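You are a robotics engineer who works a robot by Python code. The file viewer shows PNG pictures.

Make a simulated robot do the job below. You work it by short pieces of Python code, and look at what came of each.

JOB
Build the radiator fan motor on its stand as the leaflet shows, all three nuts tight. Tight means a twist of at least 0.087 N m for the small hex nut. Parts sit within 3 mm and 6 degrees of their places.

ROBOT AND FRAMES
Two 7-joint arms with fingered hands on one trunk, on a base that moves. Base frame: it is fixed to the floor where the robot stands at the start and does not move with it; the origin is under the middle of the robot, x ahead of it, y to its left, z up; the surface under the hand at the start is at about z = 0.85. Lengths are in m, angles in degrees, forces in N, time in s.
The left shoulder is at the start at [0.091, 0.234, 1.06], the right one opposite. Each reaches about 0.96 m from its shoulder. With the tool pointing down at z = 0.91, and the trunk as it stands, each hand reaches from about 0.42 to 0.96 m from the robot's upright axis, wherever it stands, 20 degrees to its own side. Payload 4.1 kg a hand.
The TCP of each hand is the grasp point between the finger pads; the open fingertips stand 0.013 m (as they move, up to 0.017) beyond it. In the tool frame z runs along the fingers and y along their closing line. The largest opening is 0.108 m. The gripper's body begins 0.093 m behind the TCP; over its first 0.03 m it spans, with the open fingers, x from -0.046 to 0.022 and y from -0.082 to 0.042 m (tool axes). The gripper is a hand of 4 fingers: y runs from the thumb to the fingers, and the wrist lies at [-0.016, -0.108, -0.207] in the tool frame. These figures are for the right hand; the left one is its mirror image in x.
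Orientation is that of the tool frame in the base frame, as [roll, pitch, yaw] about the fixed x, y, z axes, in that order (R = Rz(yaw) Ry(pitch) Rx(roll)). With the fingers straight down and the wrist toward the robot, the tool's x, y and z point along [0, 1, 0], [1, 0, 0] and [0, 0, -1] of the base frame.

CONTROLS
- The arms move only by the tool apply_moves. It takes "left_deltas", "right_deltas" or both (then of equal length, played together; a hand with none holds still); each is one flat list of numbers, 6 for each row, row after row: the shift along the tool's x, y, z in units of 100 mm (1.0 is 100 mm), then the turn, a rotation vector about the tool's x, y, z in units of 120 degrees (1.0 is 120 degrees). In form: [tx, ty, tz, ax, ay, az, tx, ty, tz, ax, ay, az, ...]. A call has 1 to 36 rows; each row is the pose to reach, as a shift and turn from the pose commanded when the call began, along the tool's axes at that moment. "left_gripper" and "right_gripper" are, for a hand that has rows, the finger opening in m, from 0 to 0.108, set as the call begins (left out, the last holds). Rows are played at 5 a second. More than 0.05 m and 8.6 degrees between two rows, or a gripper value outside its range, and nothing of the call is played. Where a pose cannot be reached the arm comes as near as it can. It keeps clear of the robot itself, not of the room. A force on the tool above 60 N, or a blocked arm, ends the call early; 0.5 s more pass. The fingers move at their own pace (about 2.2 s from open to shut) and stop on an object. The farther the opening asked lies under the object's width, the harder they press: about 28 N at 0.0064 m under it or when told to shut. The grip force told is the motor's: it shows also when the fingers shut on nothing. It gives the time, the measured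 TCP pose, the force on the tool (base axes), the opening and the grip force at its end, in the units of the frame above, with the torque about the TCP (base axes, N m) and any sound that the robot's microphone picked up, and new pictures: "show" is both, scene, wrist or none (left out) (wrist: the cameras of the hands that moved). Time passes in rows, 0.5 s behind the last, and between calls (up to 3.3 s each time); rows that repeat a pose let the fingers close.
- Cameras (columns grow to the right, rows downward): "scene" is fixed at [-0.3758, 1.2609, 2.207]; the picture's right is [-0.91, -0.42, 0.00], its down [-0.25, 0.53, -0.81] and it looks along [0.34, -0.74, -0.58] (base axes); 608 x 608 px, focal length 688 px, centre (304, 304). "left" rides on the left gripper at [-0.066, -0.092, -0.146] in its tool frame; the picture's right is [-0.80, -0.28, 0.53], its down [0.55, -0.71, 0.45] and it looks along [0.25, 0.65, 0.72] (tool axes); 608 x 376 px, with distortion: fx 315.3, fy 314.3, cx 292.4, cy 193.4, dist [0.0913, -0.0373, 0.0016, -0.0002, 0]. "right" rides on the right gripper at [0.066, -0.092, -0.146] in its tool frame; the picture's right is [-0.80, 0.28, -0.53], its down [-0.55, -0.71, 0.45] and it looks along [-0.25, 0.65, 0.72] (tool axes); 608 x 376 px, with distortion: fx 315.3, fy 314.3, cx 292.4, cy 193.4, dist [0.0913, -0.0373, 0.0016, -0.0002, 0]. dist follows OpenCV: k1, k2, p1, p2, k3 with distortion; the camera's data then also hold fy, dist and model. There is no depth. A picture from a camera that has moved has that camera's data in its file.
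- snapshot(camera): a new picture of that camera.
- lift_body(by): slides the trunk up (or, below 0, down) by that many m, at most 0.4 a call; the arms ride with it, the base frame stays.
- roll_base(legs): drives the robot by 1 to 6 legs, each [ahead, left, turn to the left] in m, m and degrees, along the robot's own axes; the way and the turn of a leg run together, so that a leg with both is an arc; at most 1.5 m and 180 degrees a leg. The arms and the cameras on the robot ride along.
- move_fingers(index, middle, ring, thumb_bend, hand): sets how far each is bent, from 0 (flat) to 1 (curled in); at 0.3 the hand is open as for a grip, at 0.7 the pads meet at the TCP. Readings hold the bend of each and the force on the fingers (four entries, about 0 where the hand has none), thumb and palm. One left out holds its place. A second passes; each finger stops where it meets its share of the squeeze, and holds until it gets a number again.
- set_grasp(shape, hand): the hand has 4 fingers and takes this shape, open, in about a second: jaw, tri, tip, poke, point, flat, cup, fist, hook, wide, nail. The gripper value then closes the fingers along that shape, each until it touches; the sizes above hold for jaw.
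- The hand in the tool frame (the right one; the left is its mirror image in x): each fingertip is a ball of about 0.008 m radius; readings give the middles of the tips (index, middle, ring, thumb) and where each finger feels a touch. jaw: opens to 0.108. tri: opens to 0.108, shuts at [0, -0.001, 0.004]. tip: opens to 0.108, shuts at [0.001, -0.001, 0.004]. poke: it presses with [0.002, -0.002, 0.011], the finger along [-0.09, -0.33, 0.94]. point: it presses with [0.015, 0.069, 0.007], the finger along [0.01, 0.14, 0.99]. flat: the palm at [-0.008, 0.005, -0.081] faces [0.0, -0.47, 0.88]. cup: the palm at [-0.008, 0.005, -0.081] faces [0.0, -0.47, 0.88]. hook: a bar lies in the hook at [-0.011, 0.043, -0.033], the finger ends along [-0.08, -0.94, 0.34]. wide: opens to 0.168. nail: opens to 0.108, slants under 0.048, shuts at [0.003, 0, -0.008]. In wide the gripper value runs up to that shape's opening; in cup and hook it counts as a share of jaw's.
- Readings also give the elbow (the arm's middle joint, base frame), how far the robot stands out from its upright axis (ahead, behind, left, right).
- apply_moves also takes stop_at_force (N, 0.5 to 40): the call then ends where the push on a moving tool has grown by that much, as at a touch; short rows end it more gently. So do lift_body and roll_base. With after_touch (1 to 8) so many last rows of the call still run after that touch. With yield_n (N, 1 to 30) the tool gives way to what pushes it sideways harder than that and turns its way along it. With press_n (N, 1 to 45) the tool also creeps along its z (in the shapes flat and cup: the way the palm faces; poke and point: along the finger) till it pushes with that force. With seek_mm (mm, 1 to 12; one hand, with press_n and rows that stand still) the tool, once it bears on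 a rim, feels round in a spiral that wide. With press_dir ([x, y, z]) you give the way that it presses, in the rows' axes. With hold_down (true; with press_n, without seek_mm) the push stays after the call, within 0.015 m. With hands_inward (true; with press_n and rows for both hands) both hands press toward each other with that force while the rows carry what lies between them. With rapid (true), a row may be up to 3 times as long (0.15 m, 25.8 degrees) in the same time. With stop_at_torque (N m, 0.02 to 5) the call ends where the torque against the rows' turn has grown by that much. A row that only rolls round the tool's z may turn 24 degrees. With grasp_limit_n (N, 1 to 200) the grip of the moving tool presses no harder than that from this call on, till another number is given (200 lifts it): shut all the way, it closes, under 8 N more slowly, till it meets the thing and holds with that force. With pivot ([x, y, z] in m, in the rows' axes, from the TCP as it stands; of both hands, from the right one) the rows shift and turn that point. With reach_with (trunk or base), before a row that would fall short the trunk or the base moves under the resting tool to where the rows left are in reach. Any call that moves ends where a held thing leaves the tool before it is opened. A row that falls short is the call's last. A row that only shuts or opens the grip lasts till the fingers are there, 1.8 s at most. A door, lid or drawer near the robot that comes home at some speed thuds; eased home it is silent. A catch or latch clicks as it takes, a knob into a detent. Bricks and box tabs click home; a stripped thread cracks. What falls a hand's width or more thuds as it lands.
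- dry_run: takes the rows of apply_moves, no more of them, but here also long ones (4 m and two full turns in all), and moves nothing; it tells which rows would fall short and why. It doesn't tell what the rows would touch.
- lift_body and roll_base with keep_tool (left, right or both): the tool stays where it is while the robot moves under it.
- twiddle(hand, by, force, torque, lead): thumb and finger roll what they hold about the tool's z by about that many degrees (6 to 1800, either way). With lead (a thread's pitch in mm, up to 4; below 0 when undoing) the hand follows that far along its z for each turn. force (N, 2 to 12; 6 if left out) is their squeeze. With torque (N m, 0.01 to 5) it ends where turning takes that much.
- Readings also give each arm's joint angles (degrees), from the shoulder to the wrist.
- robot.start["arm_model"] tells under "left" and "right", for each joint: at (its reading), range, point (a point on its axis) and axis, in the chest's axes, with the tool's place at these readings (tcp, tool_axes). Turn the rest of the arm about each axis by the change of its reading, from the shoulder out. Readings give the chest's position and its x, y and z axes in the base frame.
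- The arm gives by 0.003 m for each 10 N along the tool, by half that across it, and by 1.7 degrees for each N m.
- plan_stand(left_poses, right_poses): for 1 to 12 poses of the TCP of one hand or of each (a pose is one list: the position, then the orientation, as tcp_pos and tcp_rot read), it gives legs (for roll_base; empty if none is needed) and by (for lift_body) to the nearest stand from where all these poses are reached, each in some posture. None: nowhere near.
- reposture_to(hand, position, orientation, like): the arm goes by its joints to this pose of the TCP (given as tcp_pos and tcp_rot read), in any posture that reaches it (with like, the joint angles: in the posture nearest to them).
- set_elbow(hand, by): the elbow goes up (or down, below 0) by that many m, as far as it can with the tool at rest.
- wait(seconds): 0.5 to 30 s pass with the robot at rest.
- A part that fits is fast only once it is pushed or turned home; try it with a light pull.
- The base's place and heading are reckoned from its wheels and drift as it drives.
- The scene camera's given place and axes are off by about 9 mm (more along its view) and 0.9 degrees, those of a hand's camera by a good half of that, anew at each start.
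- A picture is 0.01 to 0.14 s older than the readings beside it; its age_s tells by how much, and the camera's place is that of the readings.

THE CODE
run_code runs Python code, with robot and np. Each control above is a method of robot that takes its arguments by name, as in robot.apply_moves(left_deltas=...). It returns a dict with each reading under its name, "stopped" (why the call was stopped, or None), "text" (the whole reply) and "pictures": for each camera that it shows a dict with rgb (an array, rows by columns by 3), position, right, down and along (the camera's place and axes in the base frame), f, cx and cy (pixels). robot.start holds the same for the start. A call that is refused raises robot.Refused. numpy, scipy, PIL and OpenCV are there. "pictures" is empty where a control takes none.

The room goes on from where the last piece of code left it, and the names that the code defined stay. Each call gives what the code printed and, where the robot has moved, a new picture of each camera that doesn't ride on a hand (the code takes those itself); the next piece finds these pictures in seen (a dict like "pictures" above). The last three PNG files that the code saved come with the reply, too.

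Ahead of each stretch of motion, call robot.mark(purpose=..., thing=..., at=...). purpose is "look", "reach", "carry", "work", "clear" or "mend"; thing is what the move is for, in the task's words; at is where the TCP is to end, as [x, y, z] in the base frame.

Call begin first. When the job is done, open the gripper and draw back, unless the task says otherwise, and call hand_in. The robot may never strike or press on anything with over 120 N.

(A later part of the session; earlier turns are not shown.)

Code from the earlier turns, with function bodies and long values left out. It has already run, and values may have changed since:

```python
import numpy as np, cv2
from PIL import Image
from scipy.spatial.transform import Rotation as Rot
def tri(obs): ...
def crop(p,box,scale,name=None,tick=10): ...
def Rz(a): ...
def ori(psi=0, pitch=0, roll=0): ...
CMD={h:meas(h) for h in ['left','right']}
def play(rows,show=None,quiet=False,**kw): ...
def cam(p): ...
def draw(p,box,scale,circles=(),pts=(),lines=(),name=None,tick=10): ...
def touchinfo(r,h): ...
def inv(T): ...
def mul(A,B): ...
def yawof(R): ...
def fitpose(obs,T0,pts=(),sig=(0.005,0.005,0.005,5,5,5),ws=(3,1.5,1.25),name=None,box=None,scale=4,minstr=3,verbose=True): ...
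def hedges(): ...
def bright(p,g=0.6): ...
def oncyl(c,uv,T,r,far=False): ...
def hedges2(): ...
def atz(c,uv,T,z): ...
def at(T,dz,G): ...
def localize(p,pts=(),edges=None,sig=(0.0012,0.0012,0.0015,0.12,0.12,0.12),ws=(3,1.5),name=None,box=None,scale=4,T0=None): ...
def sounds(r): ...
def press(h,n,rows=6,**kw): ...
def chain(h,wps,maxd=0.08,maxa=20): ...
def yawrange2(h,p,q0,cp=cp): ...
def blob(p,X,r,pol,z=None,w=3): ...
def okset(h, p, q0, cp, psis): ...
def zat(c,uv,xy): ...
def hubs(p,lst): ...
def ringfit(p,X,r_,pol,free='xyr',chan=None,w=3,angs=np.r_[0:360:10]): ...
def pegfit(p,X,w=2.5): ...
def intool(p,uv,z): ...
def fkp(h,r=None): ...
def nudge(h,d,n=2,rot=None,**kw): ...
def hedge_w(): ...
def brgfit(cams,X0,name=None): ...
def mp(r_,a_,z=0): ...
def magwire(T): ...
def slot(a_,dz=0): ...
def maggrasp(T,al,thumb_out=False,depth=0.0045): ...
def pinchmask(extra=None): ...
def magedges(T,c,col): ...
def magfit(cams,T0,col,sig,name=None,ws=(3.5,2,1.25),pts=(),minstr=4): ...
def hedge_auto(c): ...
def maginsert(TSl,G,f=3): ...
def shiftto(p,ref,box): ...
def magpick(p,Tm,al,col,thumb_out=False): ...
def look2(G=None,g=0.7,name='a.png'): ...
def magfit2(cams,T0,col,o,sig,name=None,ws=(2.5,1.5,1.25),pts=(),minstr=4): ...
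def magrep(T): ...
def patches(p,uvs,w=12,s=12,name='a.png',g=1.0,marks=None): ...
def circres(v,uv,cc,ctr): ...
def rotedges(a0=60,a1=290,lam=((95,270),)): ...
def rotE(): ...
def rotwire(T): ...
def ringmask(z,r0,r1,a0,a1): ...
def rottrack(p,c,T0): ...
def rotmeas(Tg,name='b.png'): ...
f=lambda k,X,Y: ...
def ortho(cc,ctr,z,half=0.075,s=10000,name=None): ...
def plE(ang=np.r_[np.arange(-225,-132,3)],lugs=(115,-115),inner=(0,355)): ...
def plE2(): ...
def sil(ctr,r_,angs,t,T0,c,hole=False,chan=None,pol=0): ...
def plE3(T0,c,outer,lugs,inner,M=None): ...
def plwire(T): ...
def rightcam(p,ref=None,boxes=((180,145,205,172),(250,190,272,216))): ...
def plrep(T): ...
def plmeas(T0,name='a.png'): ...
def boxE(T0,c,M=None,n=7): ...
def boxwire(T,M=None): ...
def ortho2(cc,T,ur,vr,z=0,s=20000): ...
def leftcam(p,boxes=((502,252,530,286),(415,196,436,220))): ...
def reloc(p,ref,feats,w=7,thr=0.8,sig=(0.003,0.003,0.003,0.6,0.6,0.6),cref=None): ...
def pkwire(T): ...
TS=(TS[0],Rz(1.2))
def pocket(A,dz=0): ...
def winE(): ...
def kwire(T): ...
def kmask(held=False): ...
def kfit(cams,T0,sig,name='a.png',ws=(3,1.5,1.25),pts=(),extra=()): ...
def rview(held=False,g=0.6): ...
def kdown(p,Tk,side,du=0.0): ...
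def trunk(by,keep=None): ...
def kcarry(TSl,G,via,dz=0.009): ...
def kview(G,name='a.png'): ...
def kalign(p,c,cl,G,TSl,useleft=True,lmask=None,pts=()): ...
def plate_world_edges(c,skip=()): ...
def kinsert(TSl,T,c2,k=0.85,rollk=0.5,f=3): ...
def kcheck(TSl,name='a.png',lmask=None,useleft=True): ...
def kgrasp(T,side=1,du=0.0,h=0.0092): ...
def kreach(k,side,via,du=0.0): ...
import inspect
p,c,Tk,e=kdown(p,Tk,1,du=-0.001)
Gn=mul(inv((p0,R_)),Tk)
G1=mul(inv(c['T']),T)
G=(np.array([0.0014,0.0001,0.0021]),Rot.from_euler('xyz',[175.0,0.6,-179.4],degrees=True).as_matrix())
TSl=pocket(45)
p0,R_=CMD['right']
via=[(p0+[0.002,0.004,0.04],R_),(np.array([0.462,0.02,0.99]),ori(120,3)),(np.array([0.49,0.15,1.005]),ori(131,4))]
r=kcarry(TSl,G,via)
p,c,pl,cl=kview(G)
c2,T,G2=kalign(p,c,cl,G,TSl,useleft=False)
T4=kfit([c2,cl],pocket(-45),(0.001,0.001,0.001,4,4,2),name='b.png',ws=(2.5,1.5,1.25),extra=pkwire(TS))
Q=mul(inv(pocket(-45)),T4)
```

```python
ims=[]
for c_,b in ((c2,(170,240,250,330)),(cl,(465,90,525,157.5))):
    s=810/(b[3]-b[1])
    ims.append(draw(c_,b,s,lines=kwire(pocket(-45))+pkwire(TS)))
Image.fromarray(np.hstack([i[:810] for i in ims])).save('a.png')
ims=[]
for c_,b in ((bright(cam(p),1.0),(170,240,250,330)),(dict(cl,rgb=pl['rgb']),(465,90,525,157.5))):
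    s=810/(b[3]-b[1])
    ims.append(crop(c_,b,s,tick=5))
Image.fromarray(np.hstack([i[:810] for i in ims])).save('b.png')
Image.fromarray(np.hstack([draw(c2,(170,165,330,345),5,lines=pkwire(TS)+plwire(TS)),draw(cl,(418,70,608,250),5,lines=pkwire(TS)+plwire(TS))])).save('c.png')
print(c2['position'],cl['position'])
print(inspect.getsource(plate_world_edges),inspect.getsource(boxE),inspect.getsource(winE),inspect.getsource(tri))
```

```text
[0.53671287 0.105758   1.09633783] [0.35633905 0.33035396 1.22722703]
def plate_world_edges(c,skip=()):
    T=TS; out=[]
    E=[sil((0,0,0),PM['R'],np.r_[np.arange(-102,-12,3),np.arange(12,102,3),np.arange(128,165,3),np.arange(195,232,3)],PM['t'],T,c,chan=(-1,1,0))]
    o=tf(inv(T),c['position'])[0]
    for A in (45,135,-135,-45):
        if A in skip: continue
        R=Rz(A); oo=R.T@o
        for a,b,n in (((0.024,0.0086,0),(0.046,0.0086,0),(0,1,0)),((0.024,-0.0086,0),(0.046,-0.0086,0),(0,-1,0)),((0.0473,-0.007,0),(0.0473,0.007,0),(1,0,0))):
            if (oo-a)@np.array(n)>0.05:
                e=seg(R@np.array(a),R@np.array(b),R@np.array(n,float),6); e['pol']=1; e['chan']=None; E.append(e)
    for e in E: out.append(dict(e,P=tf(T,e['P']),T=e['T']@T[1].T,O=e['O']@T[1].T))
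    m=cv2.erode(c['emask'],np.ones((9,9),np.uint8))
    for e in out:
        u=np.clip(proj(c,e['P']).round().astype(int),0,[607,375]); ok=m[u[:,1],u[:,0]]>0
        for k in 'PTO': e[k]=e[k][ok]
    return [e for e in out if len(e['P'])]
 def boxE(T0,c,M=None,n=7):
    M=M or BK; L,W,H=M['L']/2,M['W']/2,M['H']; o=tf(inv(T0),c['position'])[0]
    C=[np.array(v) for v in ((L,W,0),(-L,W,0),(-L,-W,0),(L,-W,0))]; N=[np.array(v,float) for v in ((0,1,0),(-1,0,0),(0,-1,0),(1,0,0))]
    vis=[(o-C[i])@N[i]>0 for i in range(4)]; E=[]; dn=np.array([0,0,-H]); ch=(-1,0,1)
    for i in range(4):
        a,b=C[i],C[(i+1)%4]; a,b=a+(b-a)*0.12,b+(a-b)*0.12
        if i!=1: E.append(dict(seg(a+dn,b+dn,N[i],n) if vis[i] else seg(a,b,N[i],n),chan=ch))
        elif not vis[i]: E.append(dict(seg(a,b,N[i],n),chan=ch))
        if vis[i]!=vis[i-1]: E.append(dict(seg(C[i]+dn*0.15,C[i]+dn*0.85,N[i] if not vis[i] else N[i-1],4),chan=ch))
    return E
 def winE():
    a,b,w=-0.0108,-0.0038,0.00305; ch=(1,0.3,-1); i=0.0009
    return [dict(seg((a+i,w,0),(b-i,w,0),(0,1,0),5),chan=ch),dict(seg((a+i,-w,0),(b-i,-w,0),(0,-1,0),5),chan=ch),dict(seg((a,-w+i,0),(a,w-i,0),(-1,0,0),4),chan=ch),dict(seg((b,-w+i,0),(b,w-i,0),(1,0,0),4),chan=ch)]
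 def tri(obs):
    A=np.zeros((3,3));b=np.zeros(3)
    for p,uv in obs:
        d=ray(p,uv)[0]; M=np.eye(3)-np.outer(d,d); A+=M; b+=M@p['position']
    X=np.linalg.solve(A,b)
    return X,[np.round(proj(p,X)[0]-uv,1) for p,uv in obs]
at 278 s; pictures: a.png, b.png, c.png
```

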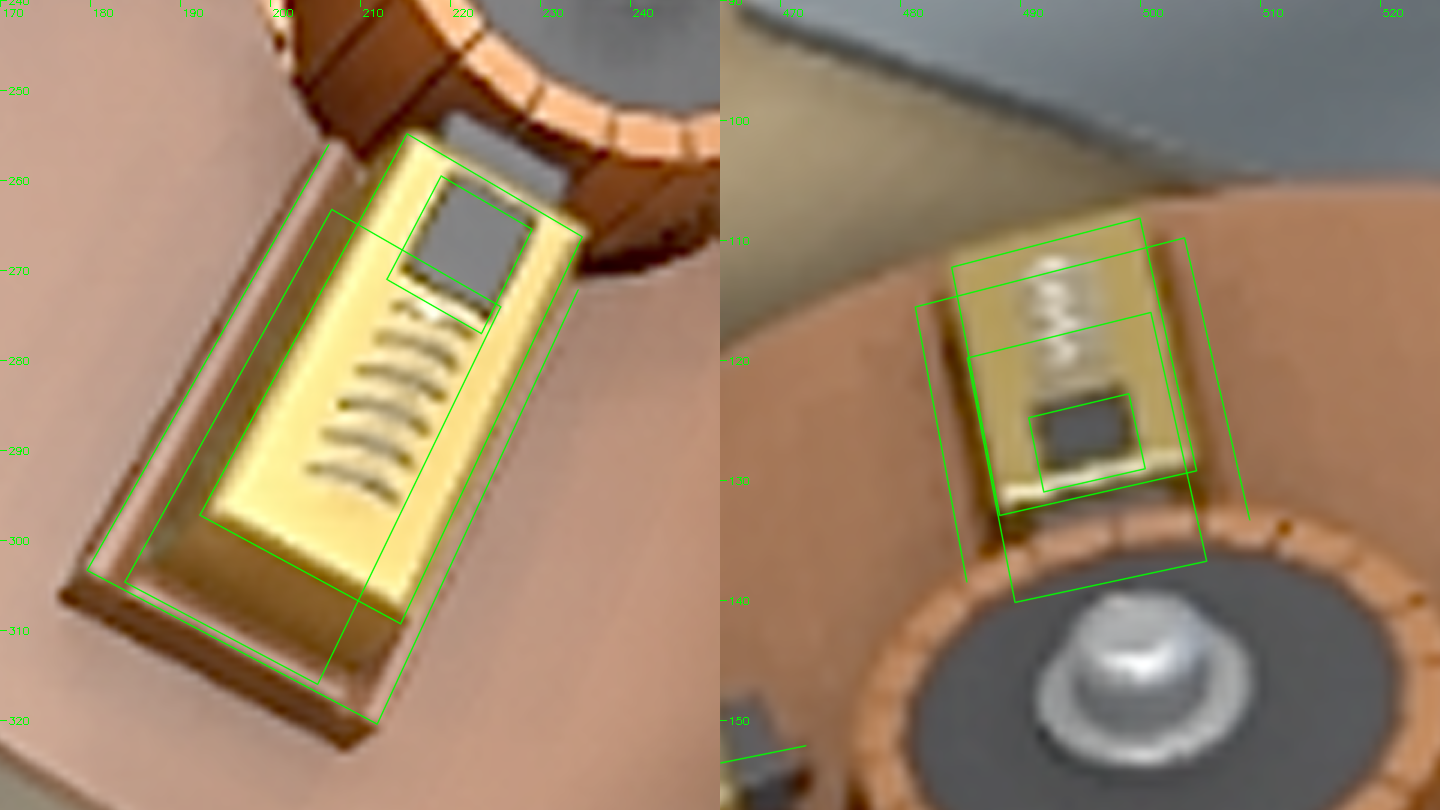

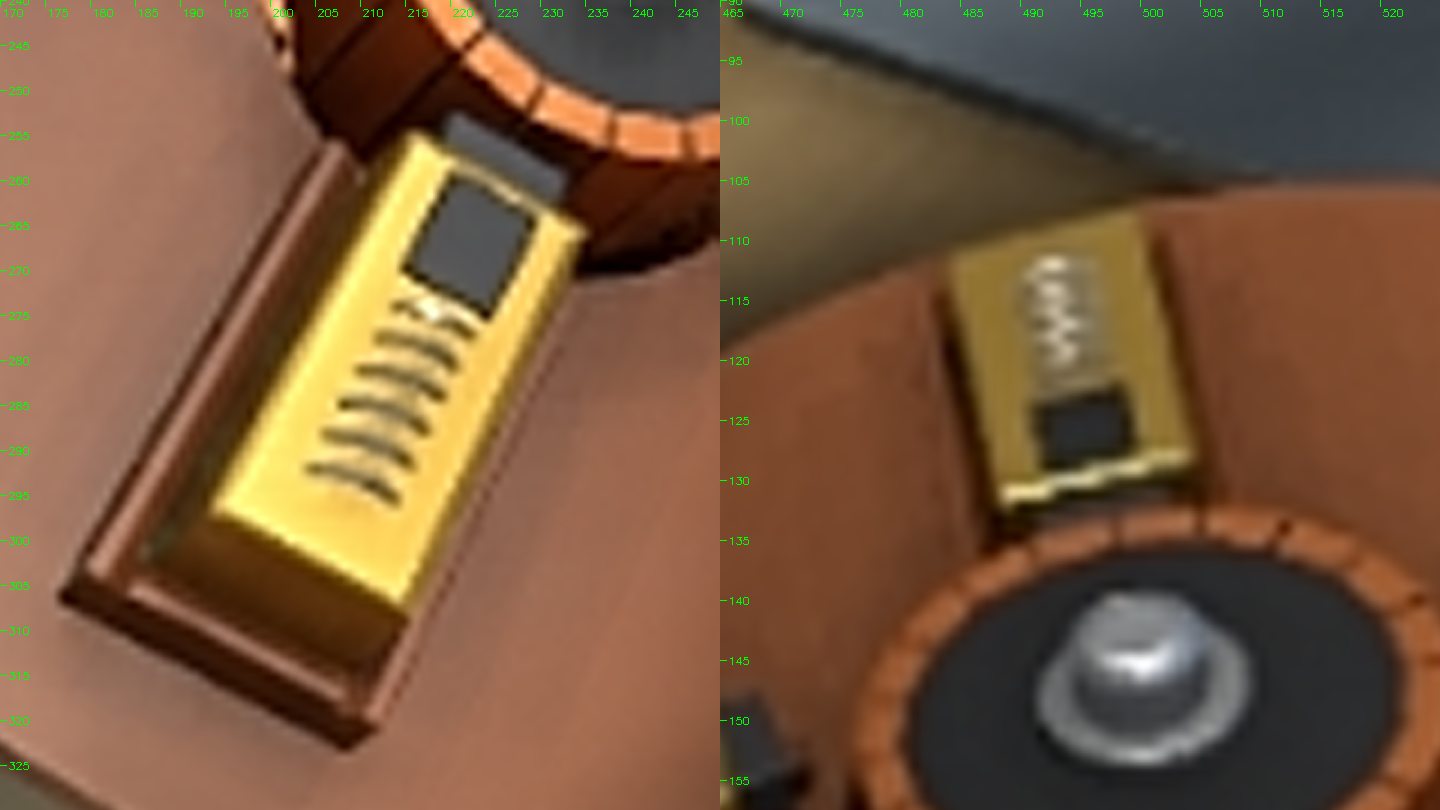

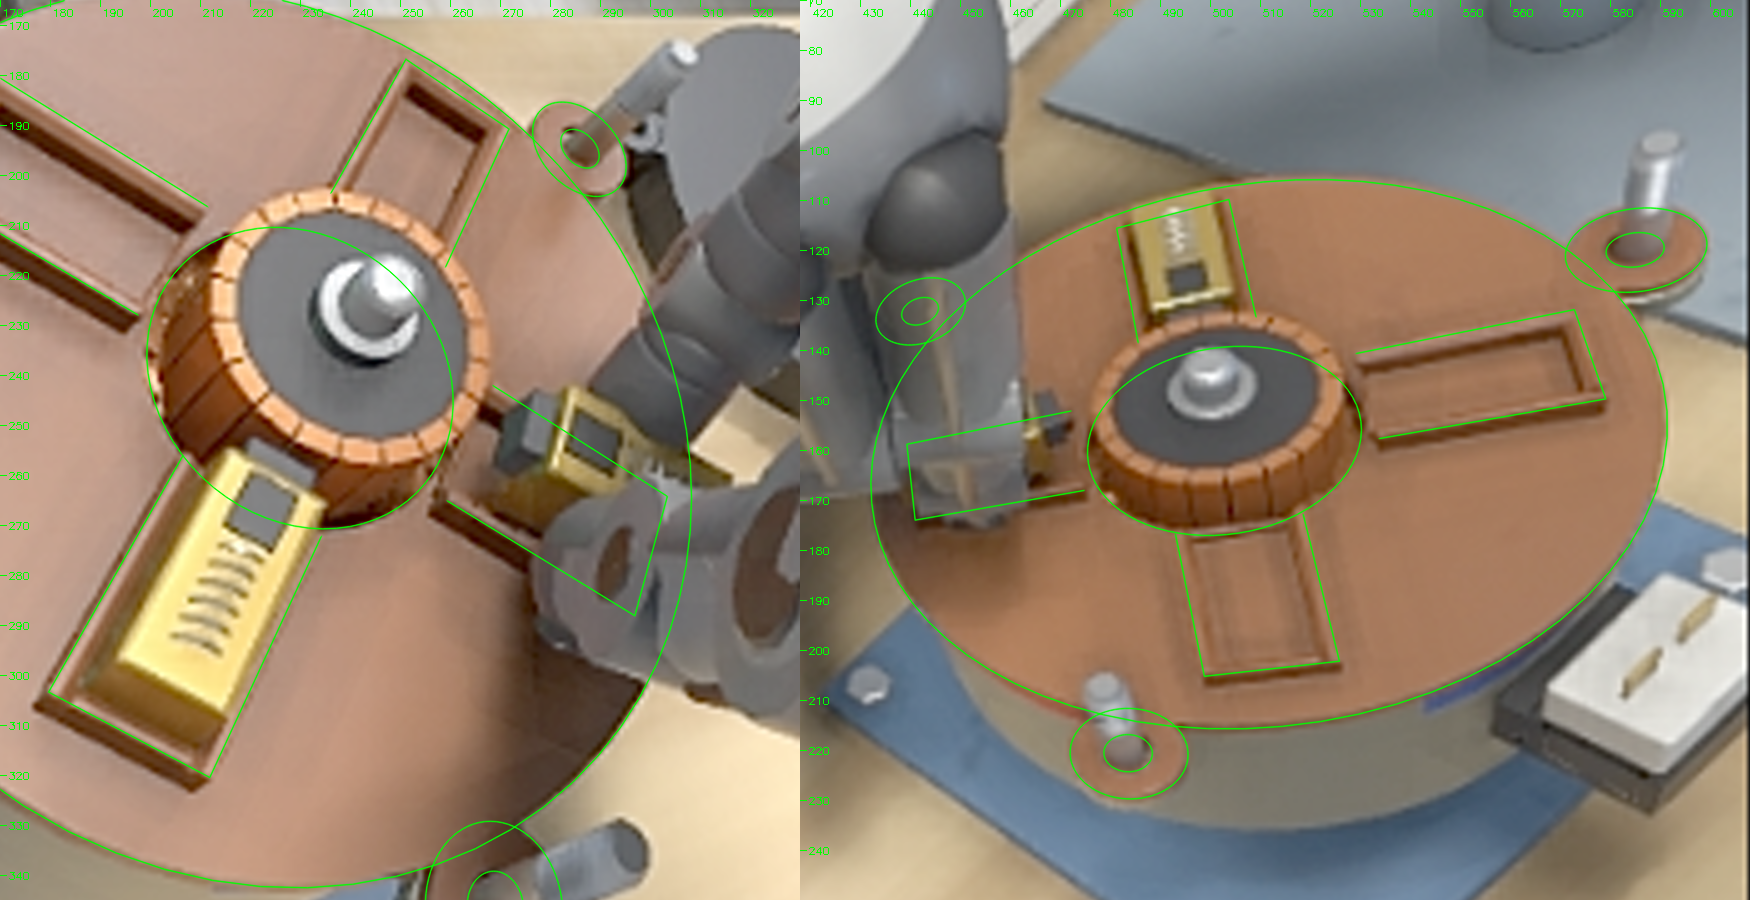

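```python
G=(np.array([0.0012,0.0002,0.0022]),Rot.from_euler('xyz',[174.5,0.2,-179.9],degrees=True).as_matrix())
d=TSl[1]@np.array([-0.0036,0.0005,-0.0003])
r=nudge('right',d,n=1,rot=Rz(-0.6))
p,c,pl,cl=kview(G,name='b.png')
c2,T,G2=kalign(p,c,cl,G,TSl,useleft=False)
```

```text
nudge [-2.9 -2.3 -0.3] fk moved [-4.2 -3.2  0.9] F [0.4, 0.6, 0.0] None None
left shift [0.19 0.97] [0.97, 0.74]
localize d [ 0.3  0.2 -1.1] [ 0.03 -0.27  0.12] res []
pose [0.5025 0.2229 0.958 ] yaw 47.58 zaxis [-0.69  1.89] n 27 med px 0.37 sd [0.19 0.44 0.53] [1.32 1.47 1.26]
bottom in pocket frame [-1.14 -1.16  7.53] rpy [-1.8  0.9  1.4]
at 278 s; pictures: scene, b.png, a.png
```

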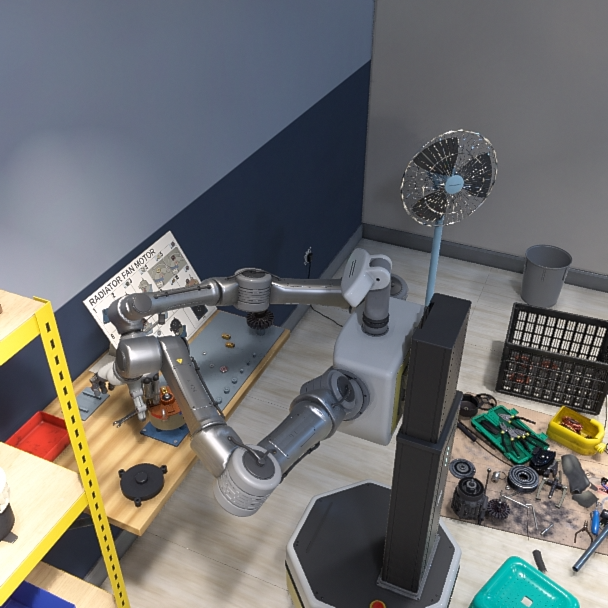

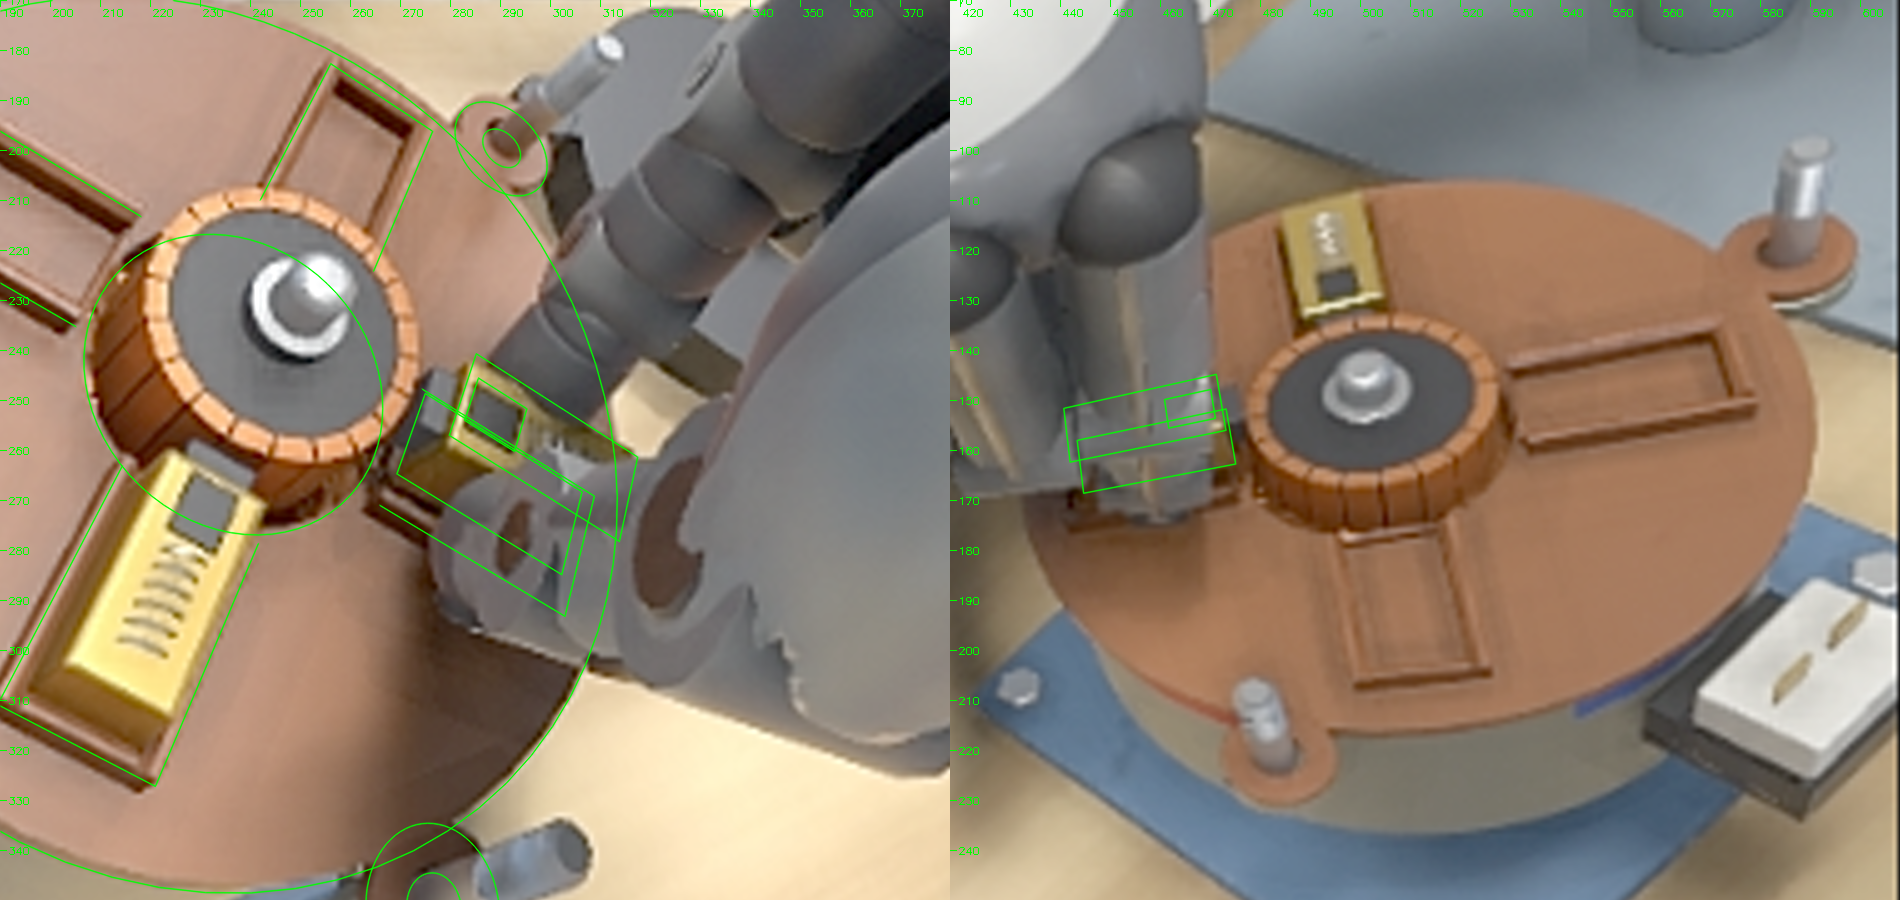

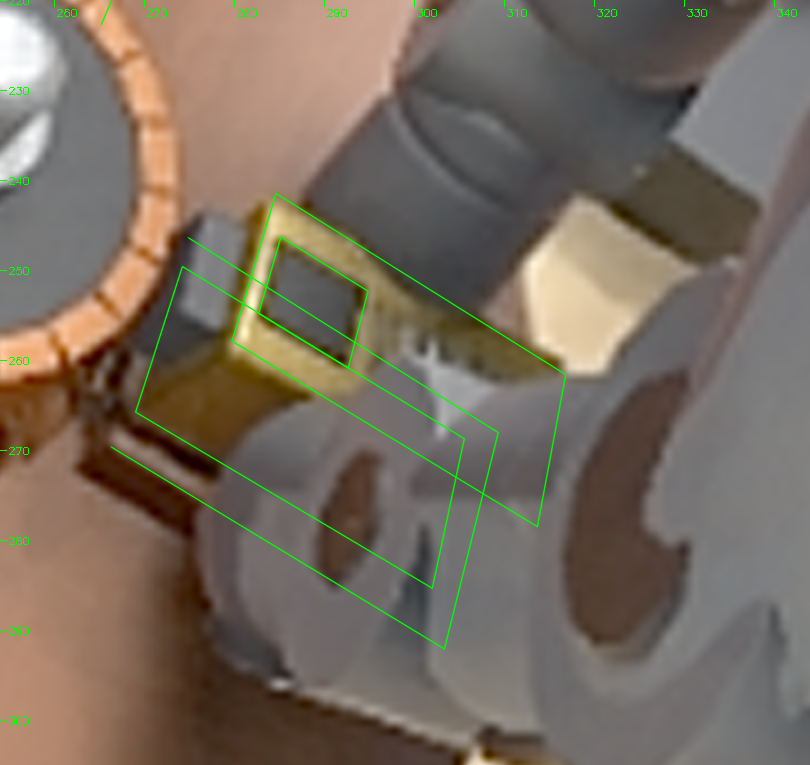

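```python
r=kinsert(TSl,T,c2,k=0.9,rollk=0.3)
p,c,pl,cl=kview(G,name='b.png')
c2,T,G2=kalign(p,c,cl,G,TSl,useleft=False)
```

```text
CMD reset to measured
t=279.6 stopped=stopped in row 4 (right hand): the force on the tool changed by as much as was asked; the commanded pose now lies on the row's line, as far along as the tool got
 right p=[0.5007, 0.2242, 0.9585] rpy=[174.2, -0.6, -134.6] psi=135.3 F=[0.1, -0.5, 0.7] T=[0.0, 0.01, -0.04] open=0.0028 gf=9.0 elbow=[0.381, -0.1156, 1.1268] q=[105.0, -3.7, -57.9, 39.0, 126.7, -87.1, -68.0]
  right_touch: [[0.001, 0.0049, 0.0037], None, None, [0.0017, -0.0076, 0.0052]]
  right joints allow a turn about the tool's z of: [80.0, 0.0]
  stopped in row 4 (right hand): the force on the tool changed by as much as was asked; the commanded pose now lies on the row's line, as far along as the tool got
  meas-cmd right [0. 0. 0.] [0. 0. 0.]
 tips [[0.0012, 0.0085, 0.0044], [-0.0094, -0.0029, -0.0633], [-0.0272, -0.0036, -0.0709], [0.0008, -0.0114, 0.0028]] ff [9.1, 0.0, 0.0, 0.0, 10.3, 0.0] bend [0.68, 1.0, 1.0, 0.69]
fk in pocket frame [-0.   2.2 -3.6] left to go 3.9
left shift [-0.06  0.3 ] [0.98, 0.77]
localize d [ 0.2  0.  -0.7] [ 0.03 -0.21  0.06] res []
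pose [0.5007 0.2248 0.9558] yaw 45.80 zaxis [-0.04  1.23] n 23 med px 0.32 sd [0.18 0.45 0.51] [1.29 1.44 1.28]
bottom in pocket frame [-0.92  1.6   5.34] rpy [-0.9  0.9 -0.4]
at 280 s; pictures: scene, b.png, a.png
```

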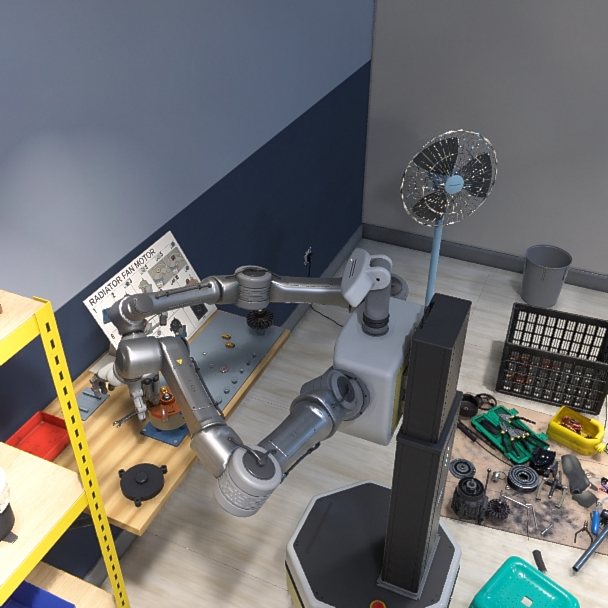

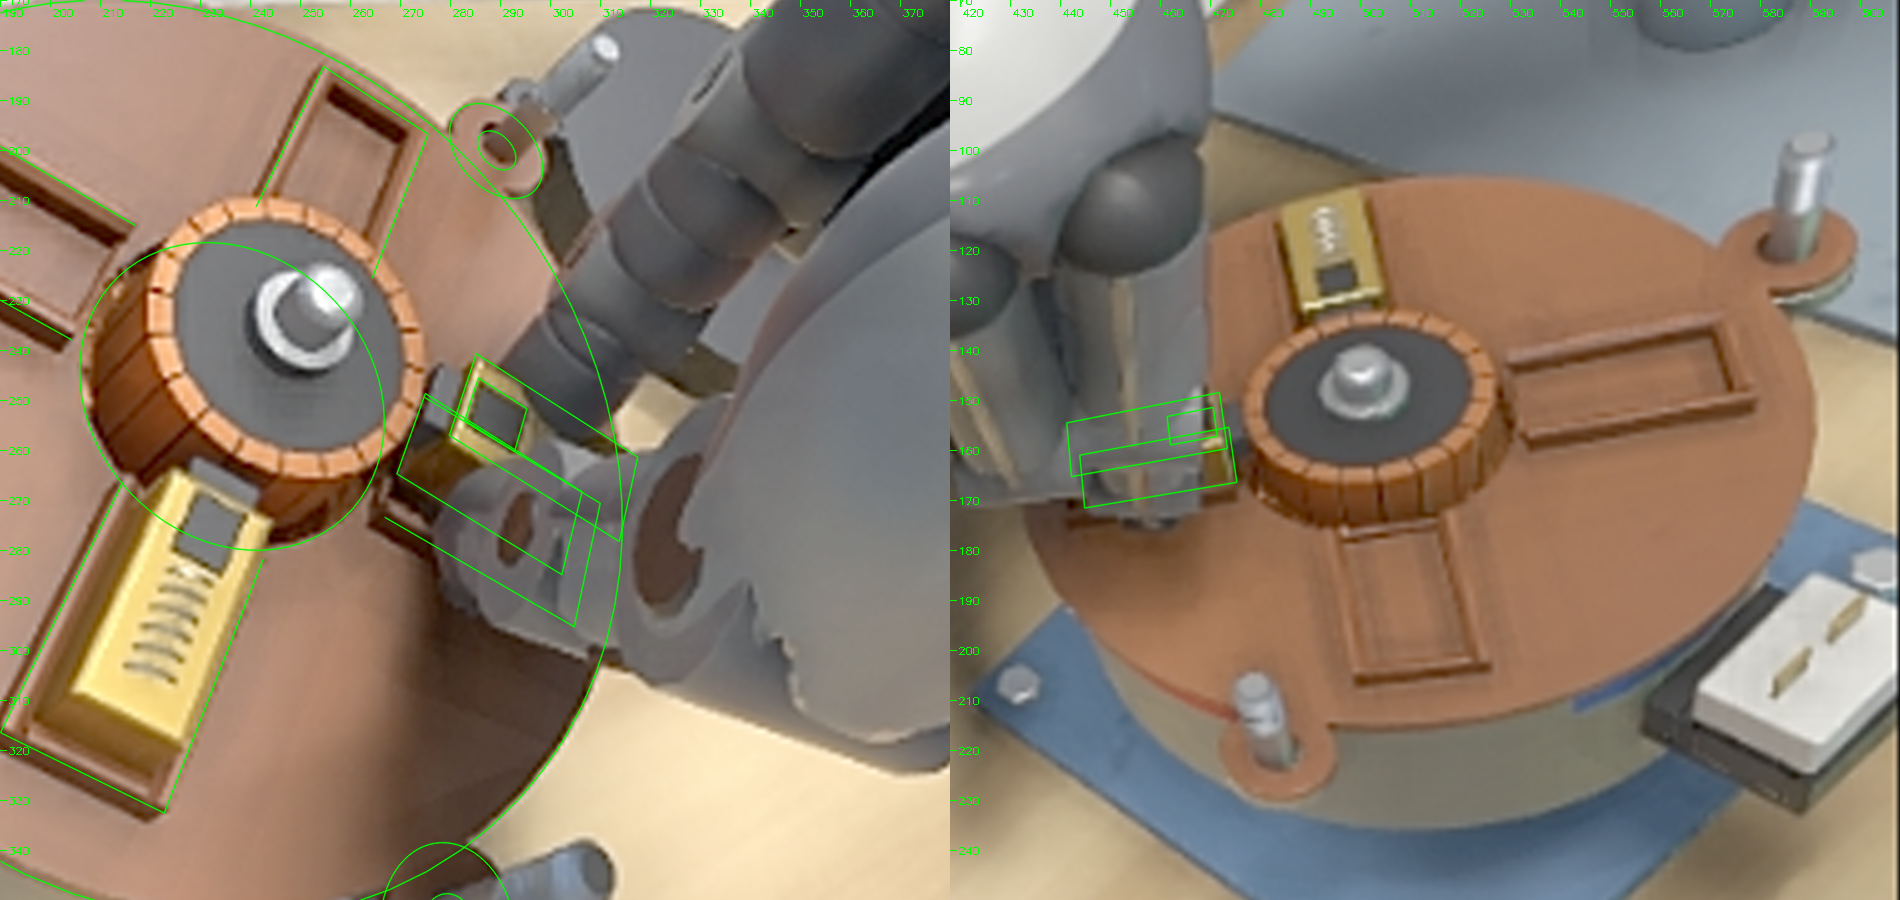

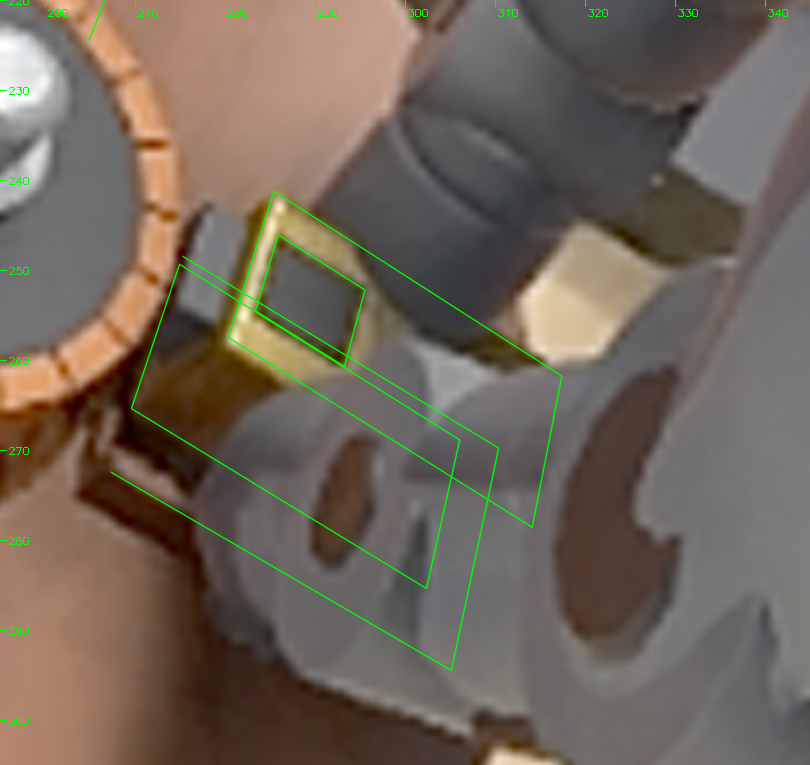

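```python
d=TSl[1]@np.array([0.0011,-0.0012,0.0])
r=nudge('right',d,n=1); touchinfo(r,'right')
p,c,pl,cl=kview(G,name='b.png')
c2,T,G2=kalign(p,c,cl,G,TSl,useleft=False)
```

```text
nudge [ 1.6 -0.   0. ] fk moved [1.6 0.3 0. ] F [-0.3, 0.0, 1.1] None None
 tips [[0.0012, 0.0085, 0.0044], [-0.0094, -0.0029, -0.0633], [-0.0272, -0.0036, -0.0709], [0.0008, -0.0114, 0.0028]] ff [9.2, 0.0, 0.1, 0.1, 11.1, 0.1] bend [0.68, 1.0, 1.0, 0.69]
left shift [-0.    0.38] [0.97, 0.74]
localize d [-0.5 -0.9 -0.8] [ 0.03 -0.15  0.11] res []
pose [0.5022 0.2255 0.9553] yaw 45.72 zaxis [-0.29  1.4 ] n 23 med px 0.36 sd [0.19 0.45 0.52] [1.33 1.48 1.3 ]
bottom in pocket frame [0.63 0.96 4.87] rpy [-1.2  0.8 -0.5]
at 280 s; pictures: scene, b.png, a.png
```

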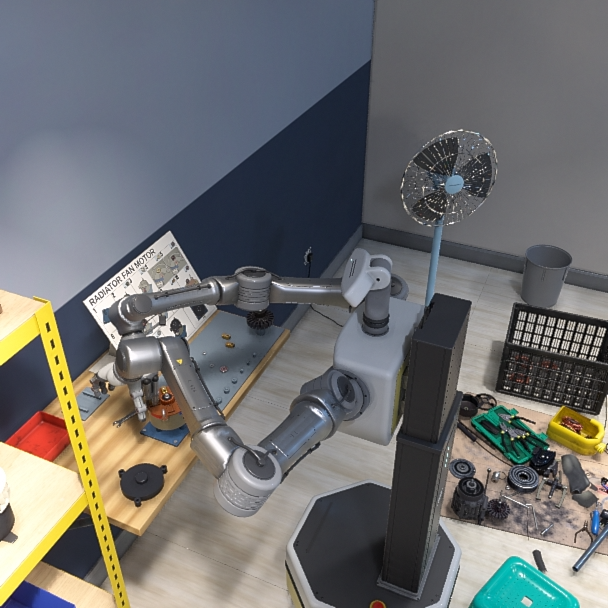

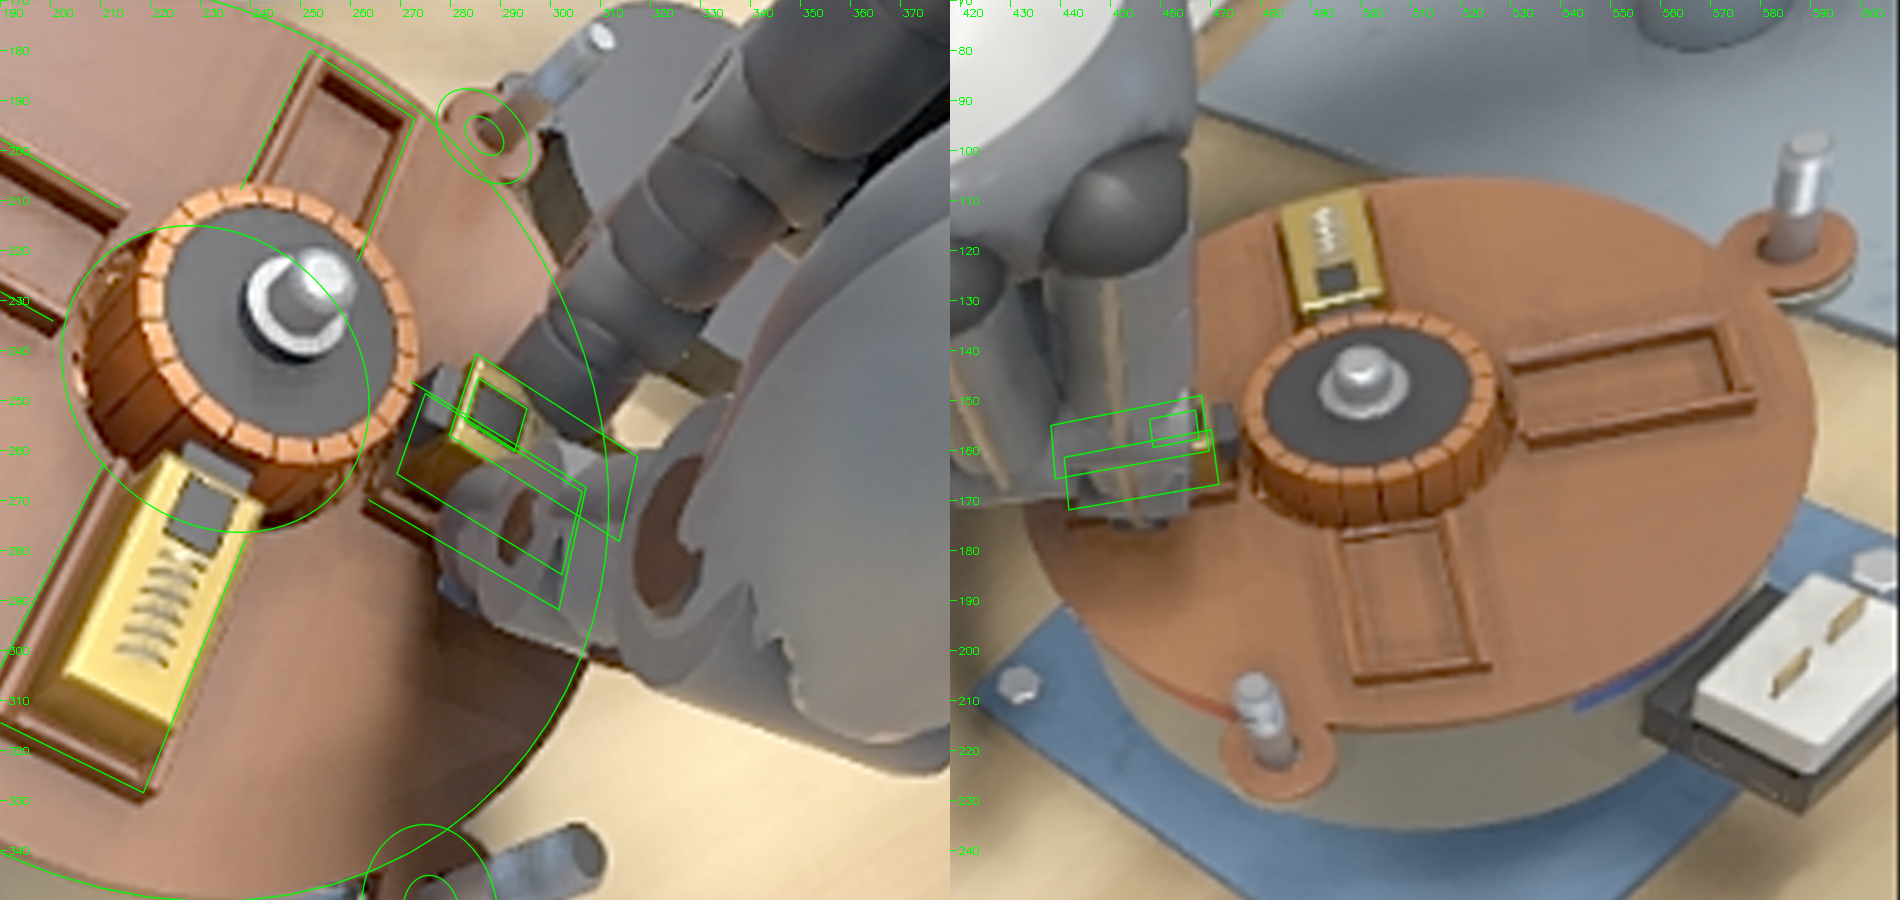

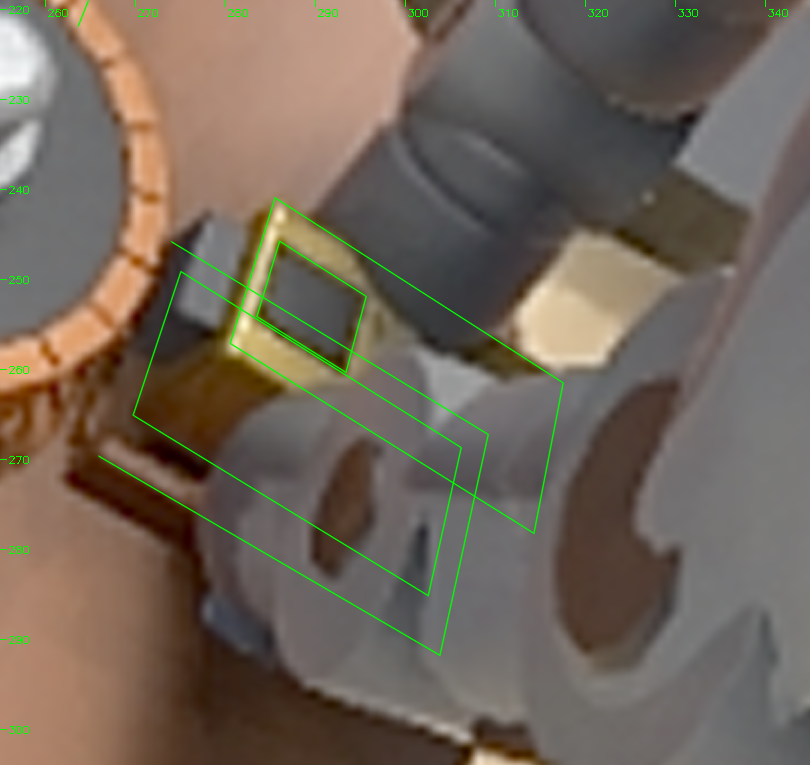

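```python
p0,R_=CMD['right']; d=TSl[1]@np.array([-0.0002,-0.0009,0.0]); f0=fkp('right')
r=play({'right':[(p0+d-[0,0,z],R_) for z in (0.0002,0.0015,0.003,0.0042)]},stop_at_force=3); touchinfo(r,'right'); sounds(r)
print((TSl[1].T@(fkp('right')-f0)*1000).round(1))
p,c,pl,cl=kview(G,name='b.png')
c2,T,G2=kalign(p,c,cl,G,TSl,useleft=False)
```

```text
CMD reset to measured
t=281.8 stopped=stopped in row 4 (right hand): the force on the tool changed by as much as was asked; the commanded pose now lies on the row's line, as far along as the tool got
 right p=[0.5035, 0.2241, 0.9571] rpy=[174.2, -0.6, -134.6] psi=135.3 F=[0.3, -0.6, 1.9] T=[-0.01, -0.01, 0.01] open=0.0028 gf=8.8 elbow=[0.3792, -0.1116, 1.1304] q=[105.0, -4.1, -57.5, 37.9, 126.3, -87.7, -68.6]
  right_touch: [[0.0017, 0.0062, 0.0045], None, None, [0.0011, -0.0068, 0.0039]]
  right joints allow a turn about the tool's z of: [80.0, 0.0]
  stopped in row 4 (right hand): the force on the tool changed by as much as was asked; the commanded pose now lies on the row's line, as far along as the tool got
  meas-cmd right [0. 0. 0.] [0. 0. 0.]
 tips [[0.0013, 0.007, 0.0033], [-0.0094, -0.0029, -0.0633], [-0.0272, -0.0036, -0.0709], [0.0004, -0.0086, 0.0022]] ff [7.6, 0.0, 0.0, 0.0, 8.7, 0.0] bend [0.7, 1.0, 1.0, 0.69]
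[-0.6 -1.3 -1.2]
left shift [0.02 0.36] [0.97, 0.76]
localize d [-0.6 -0.1 -0.7] [ 0.14 -0.17  0.25] res []
pose [0.5022 0.2243 0.9547] yaw 46.07 zaxis [-1.31  1.7 ] n 22 med px 0.29 sd [0.19 0.46 0.52] [1.4  1.47 1.36]
bottom in pocket frame [-0.13 -0.07  4.29] rpy [-2.1  0.3 -0.1]
at 282 s; pictures: scene, b.png, a.png
```

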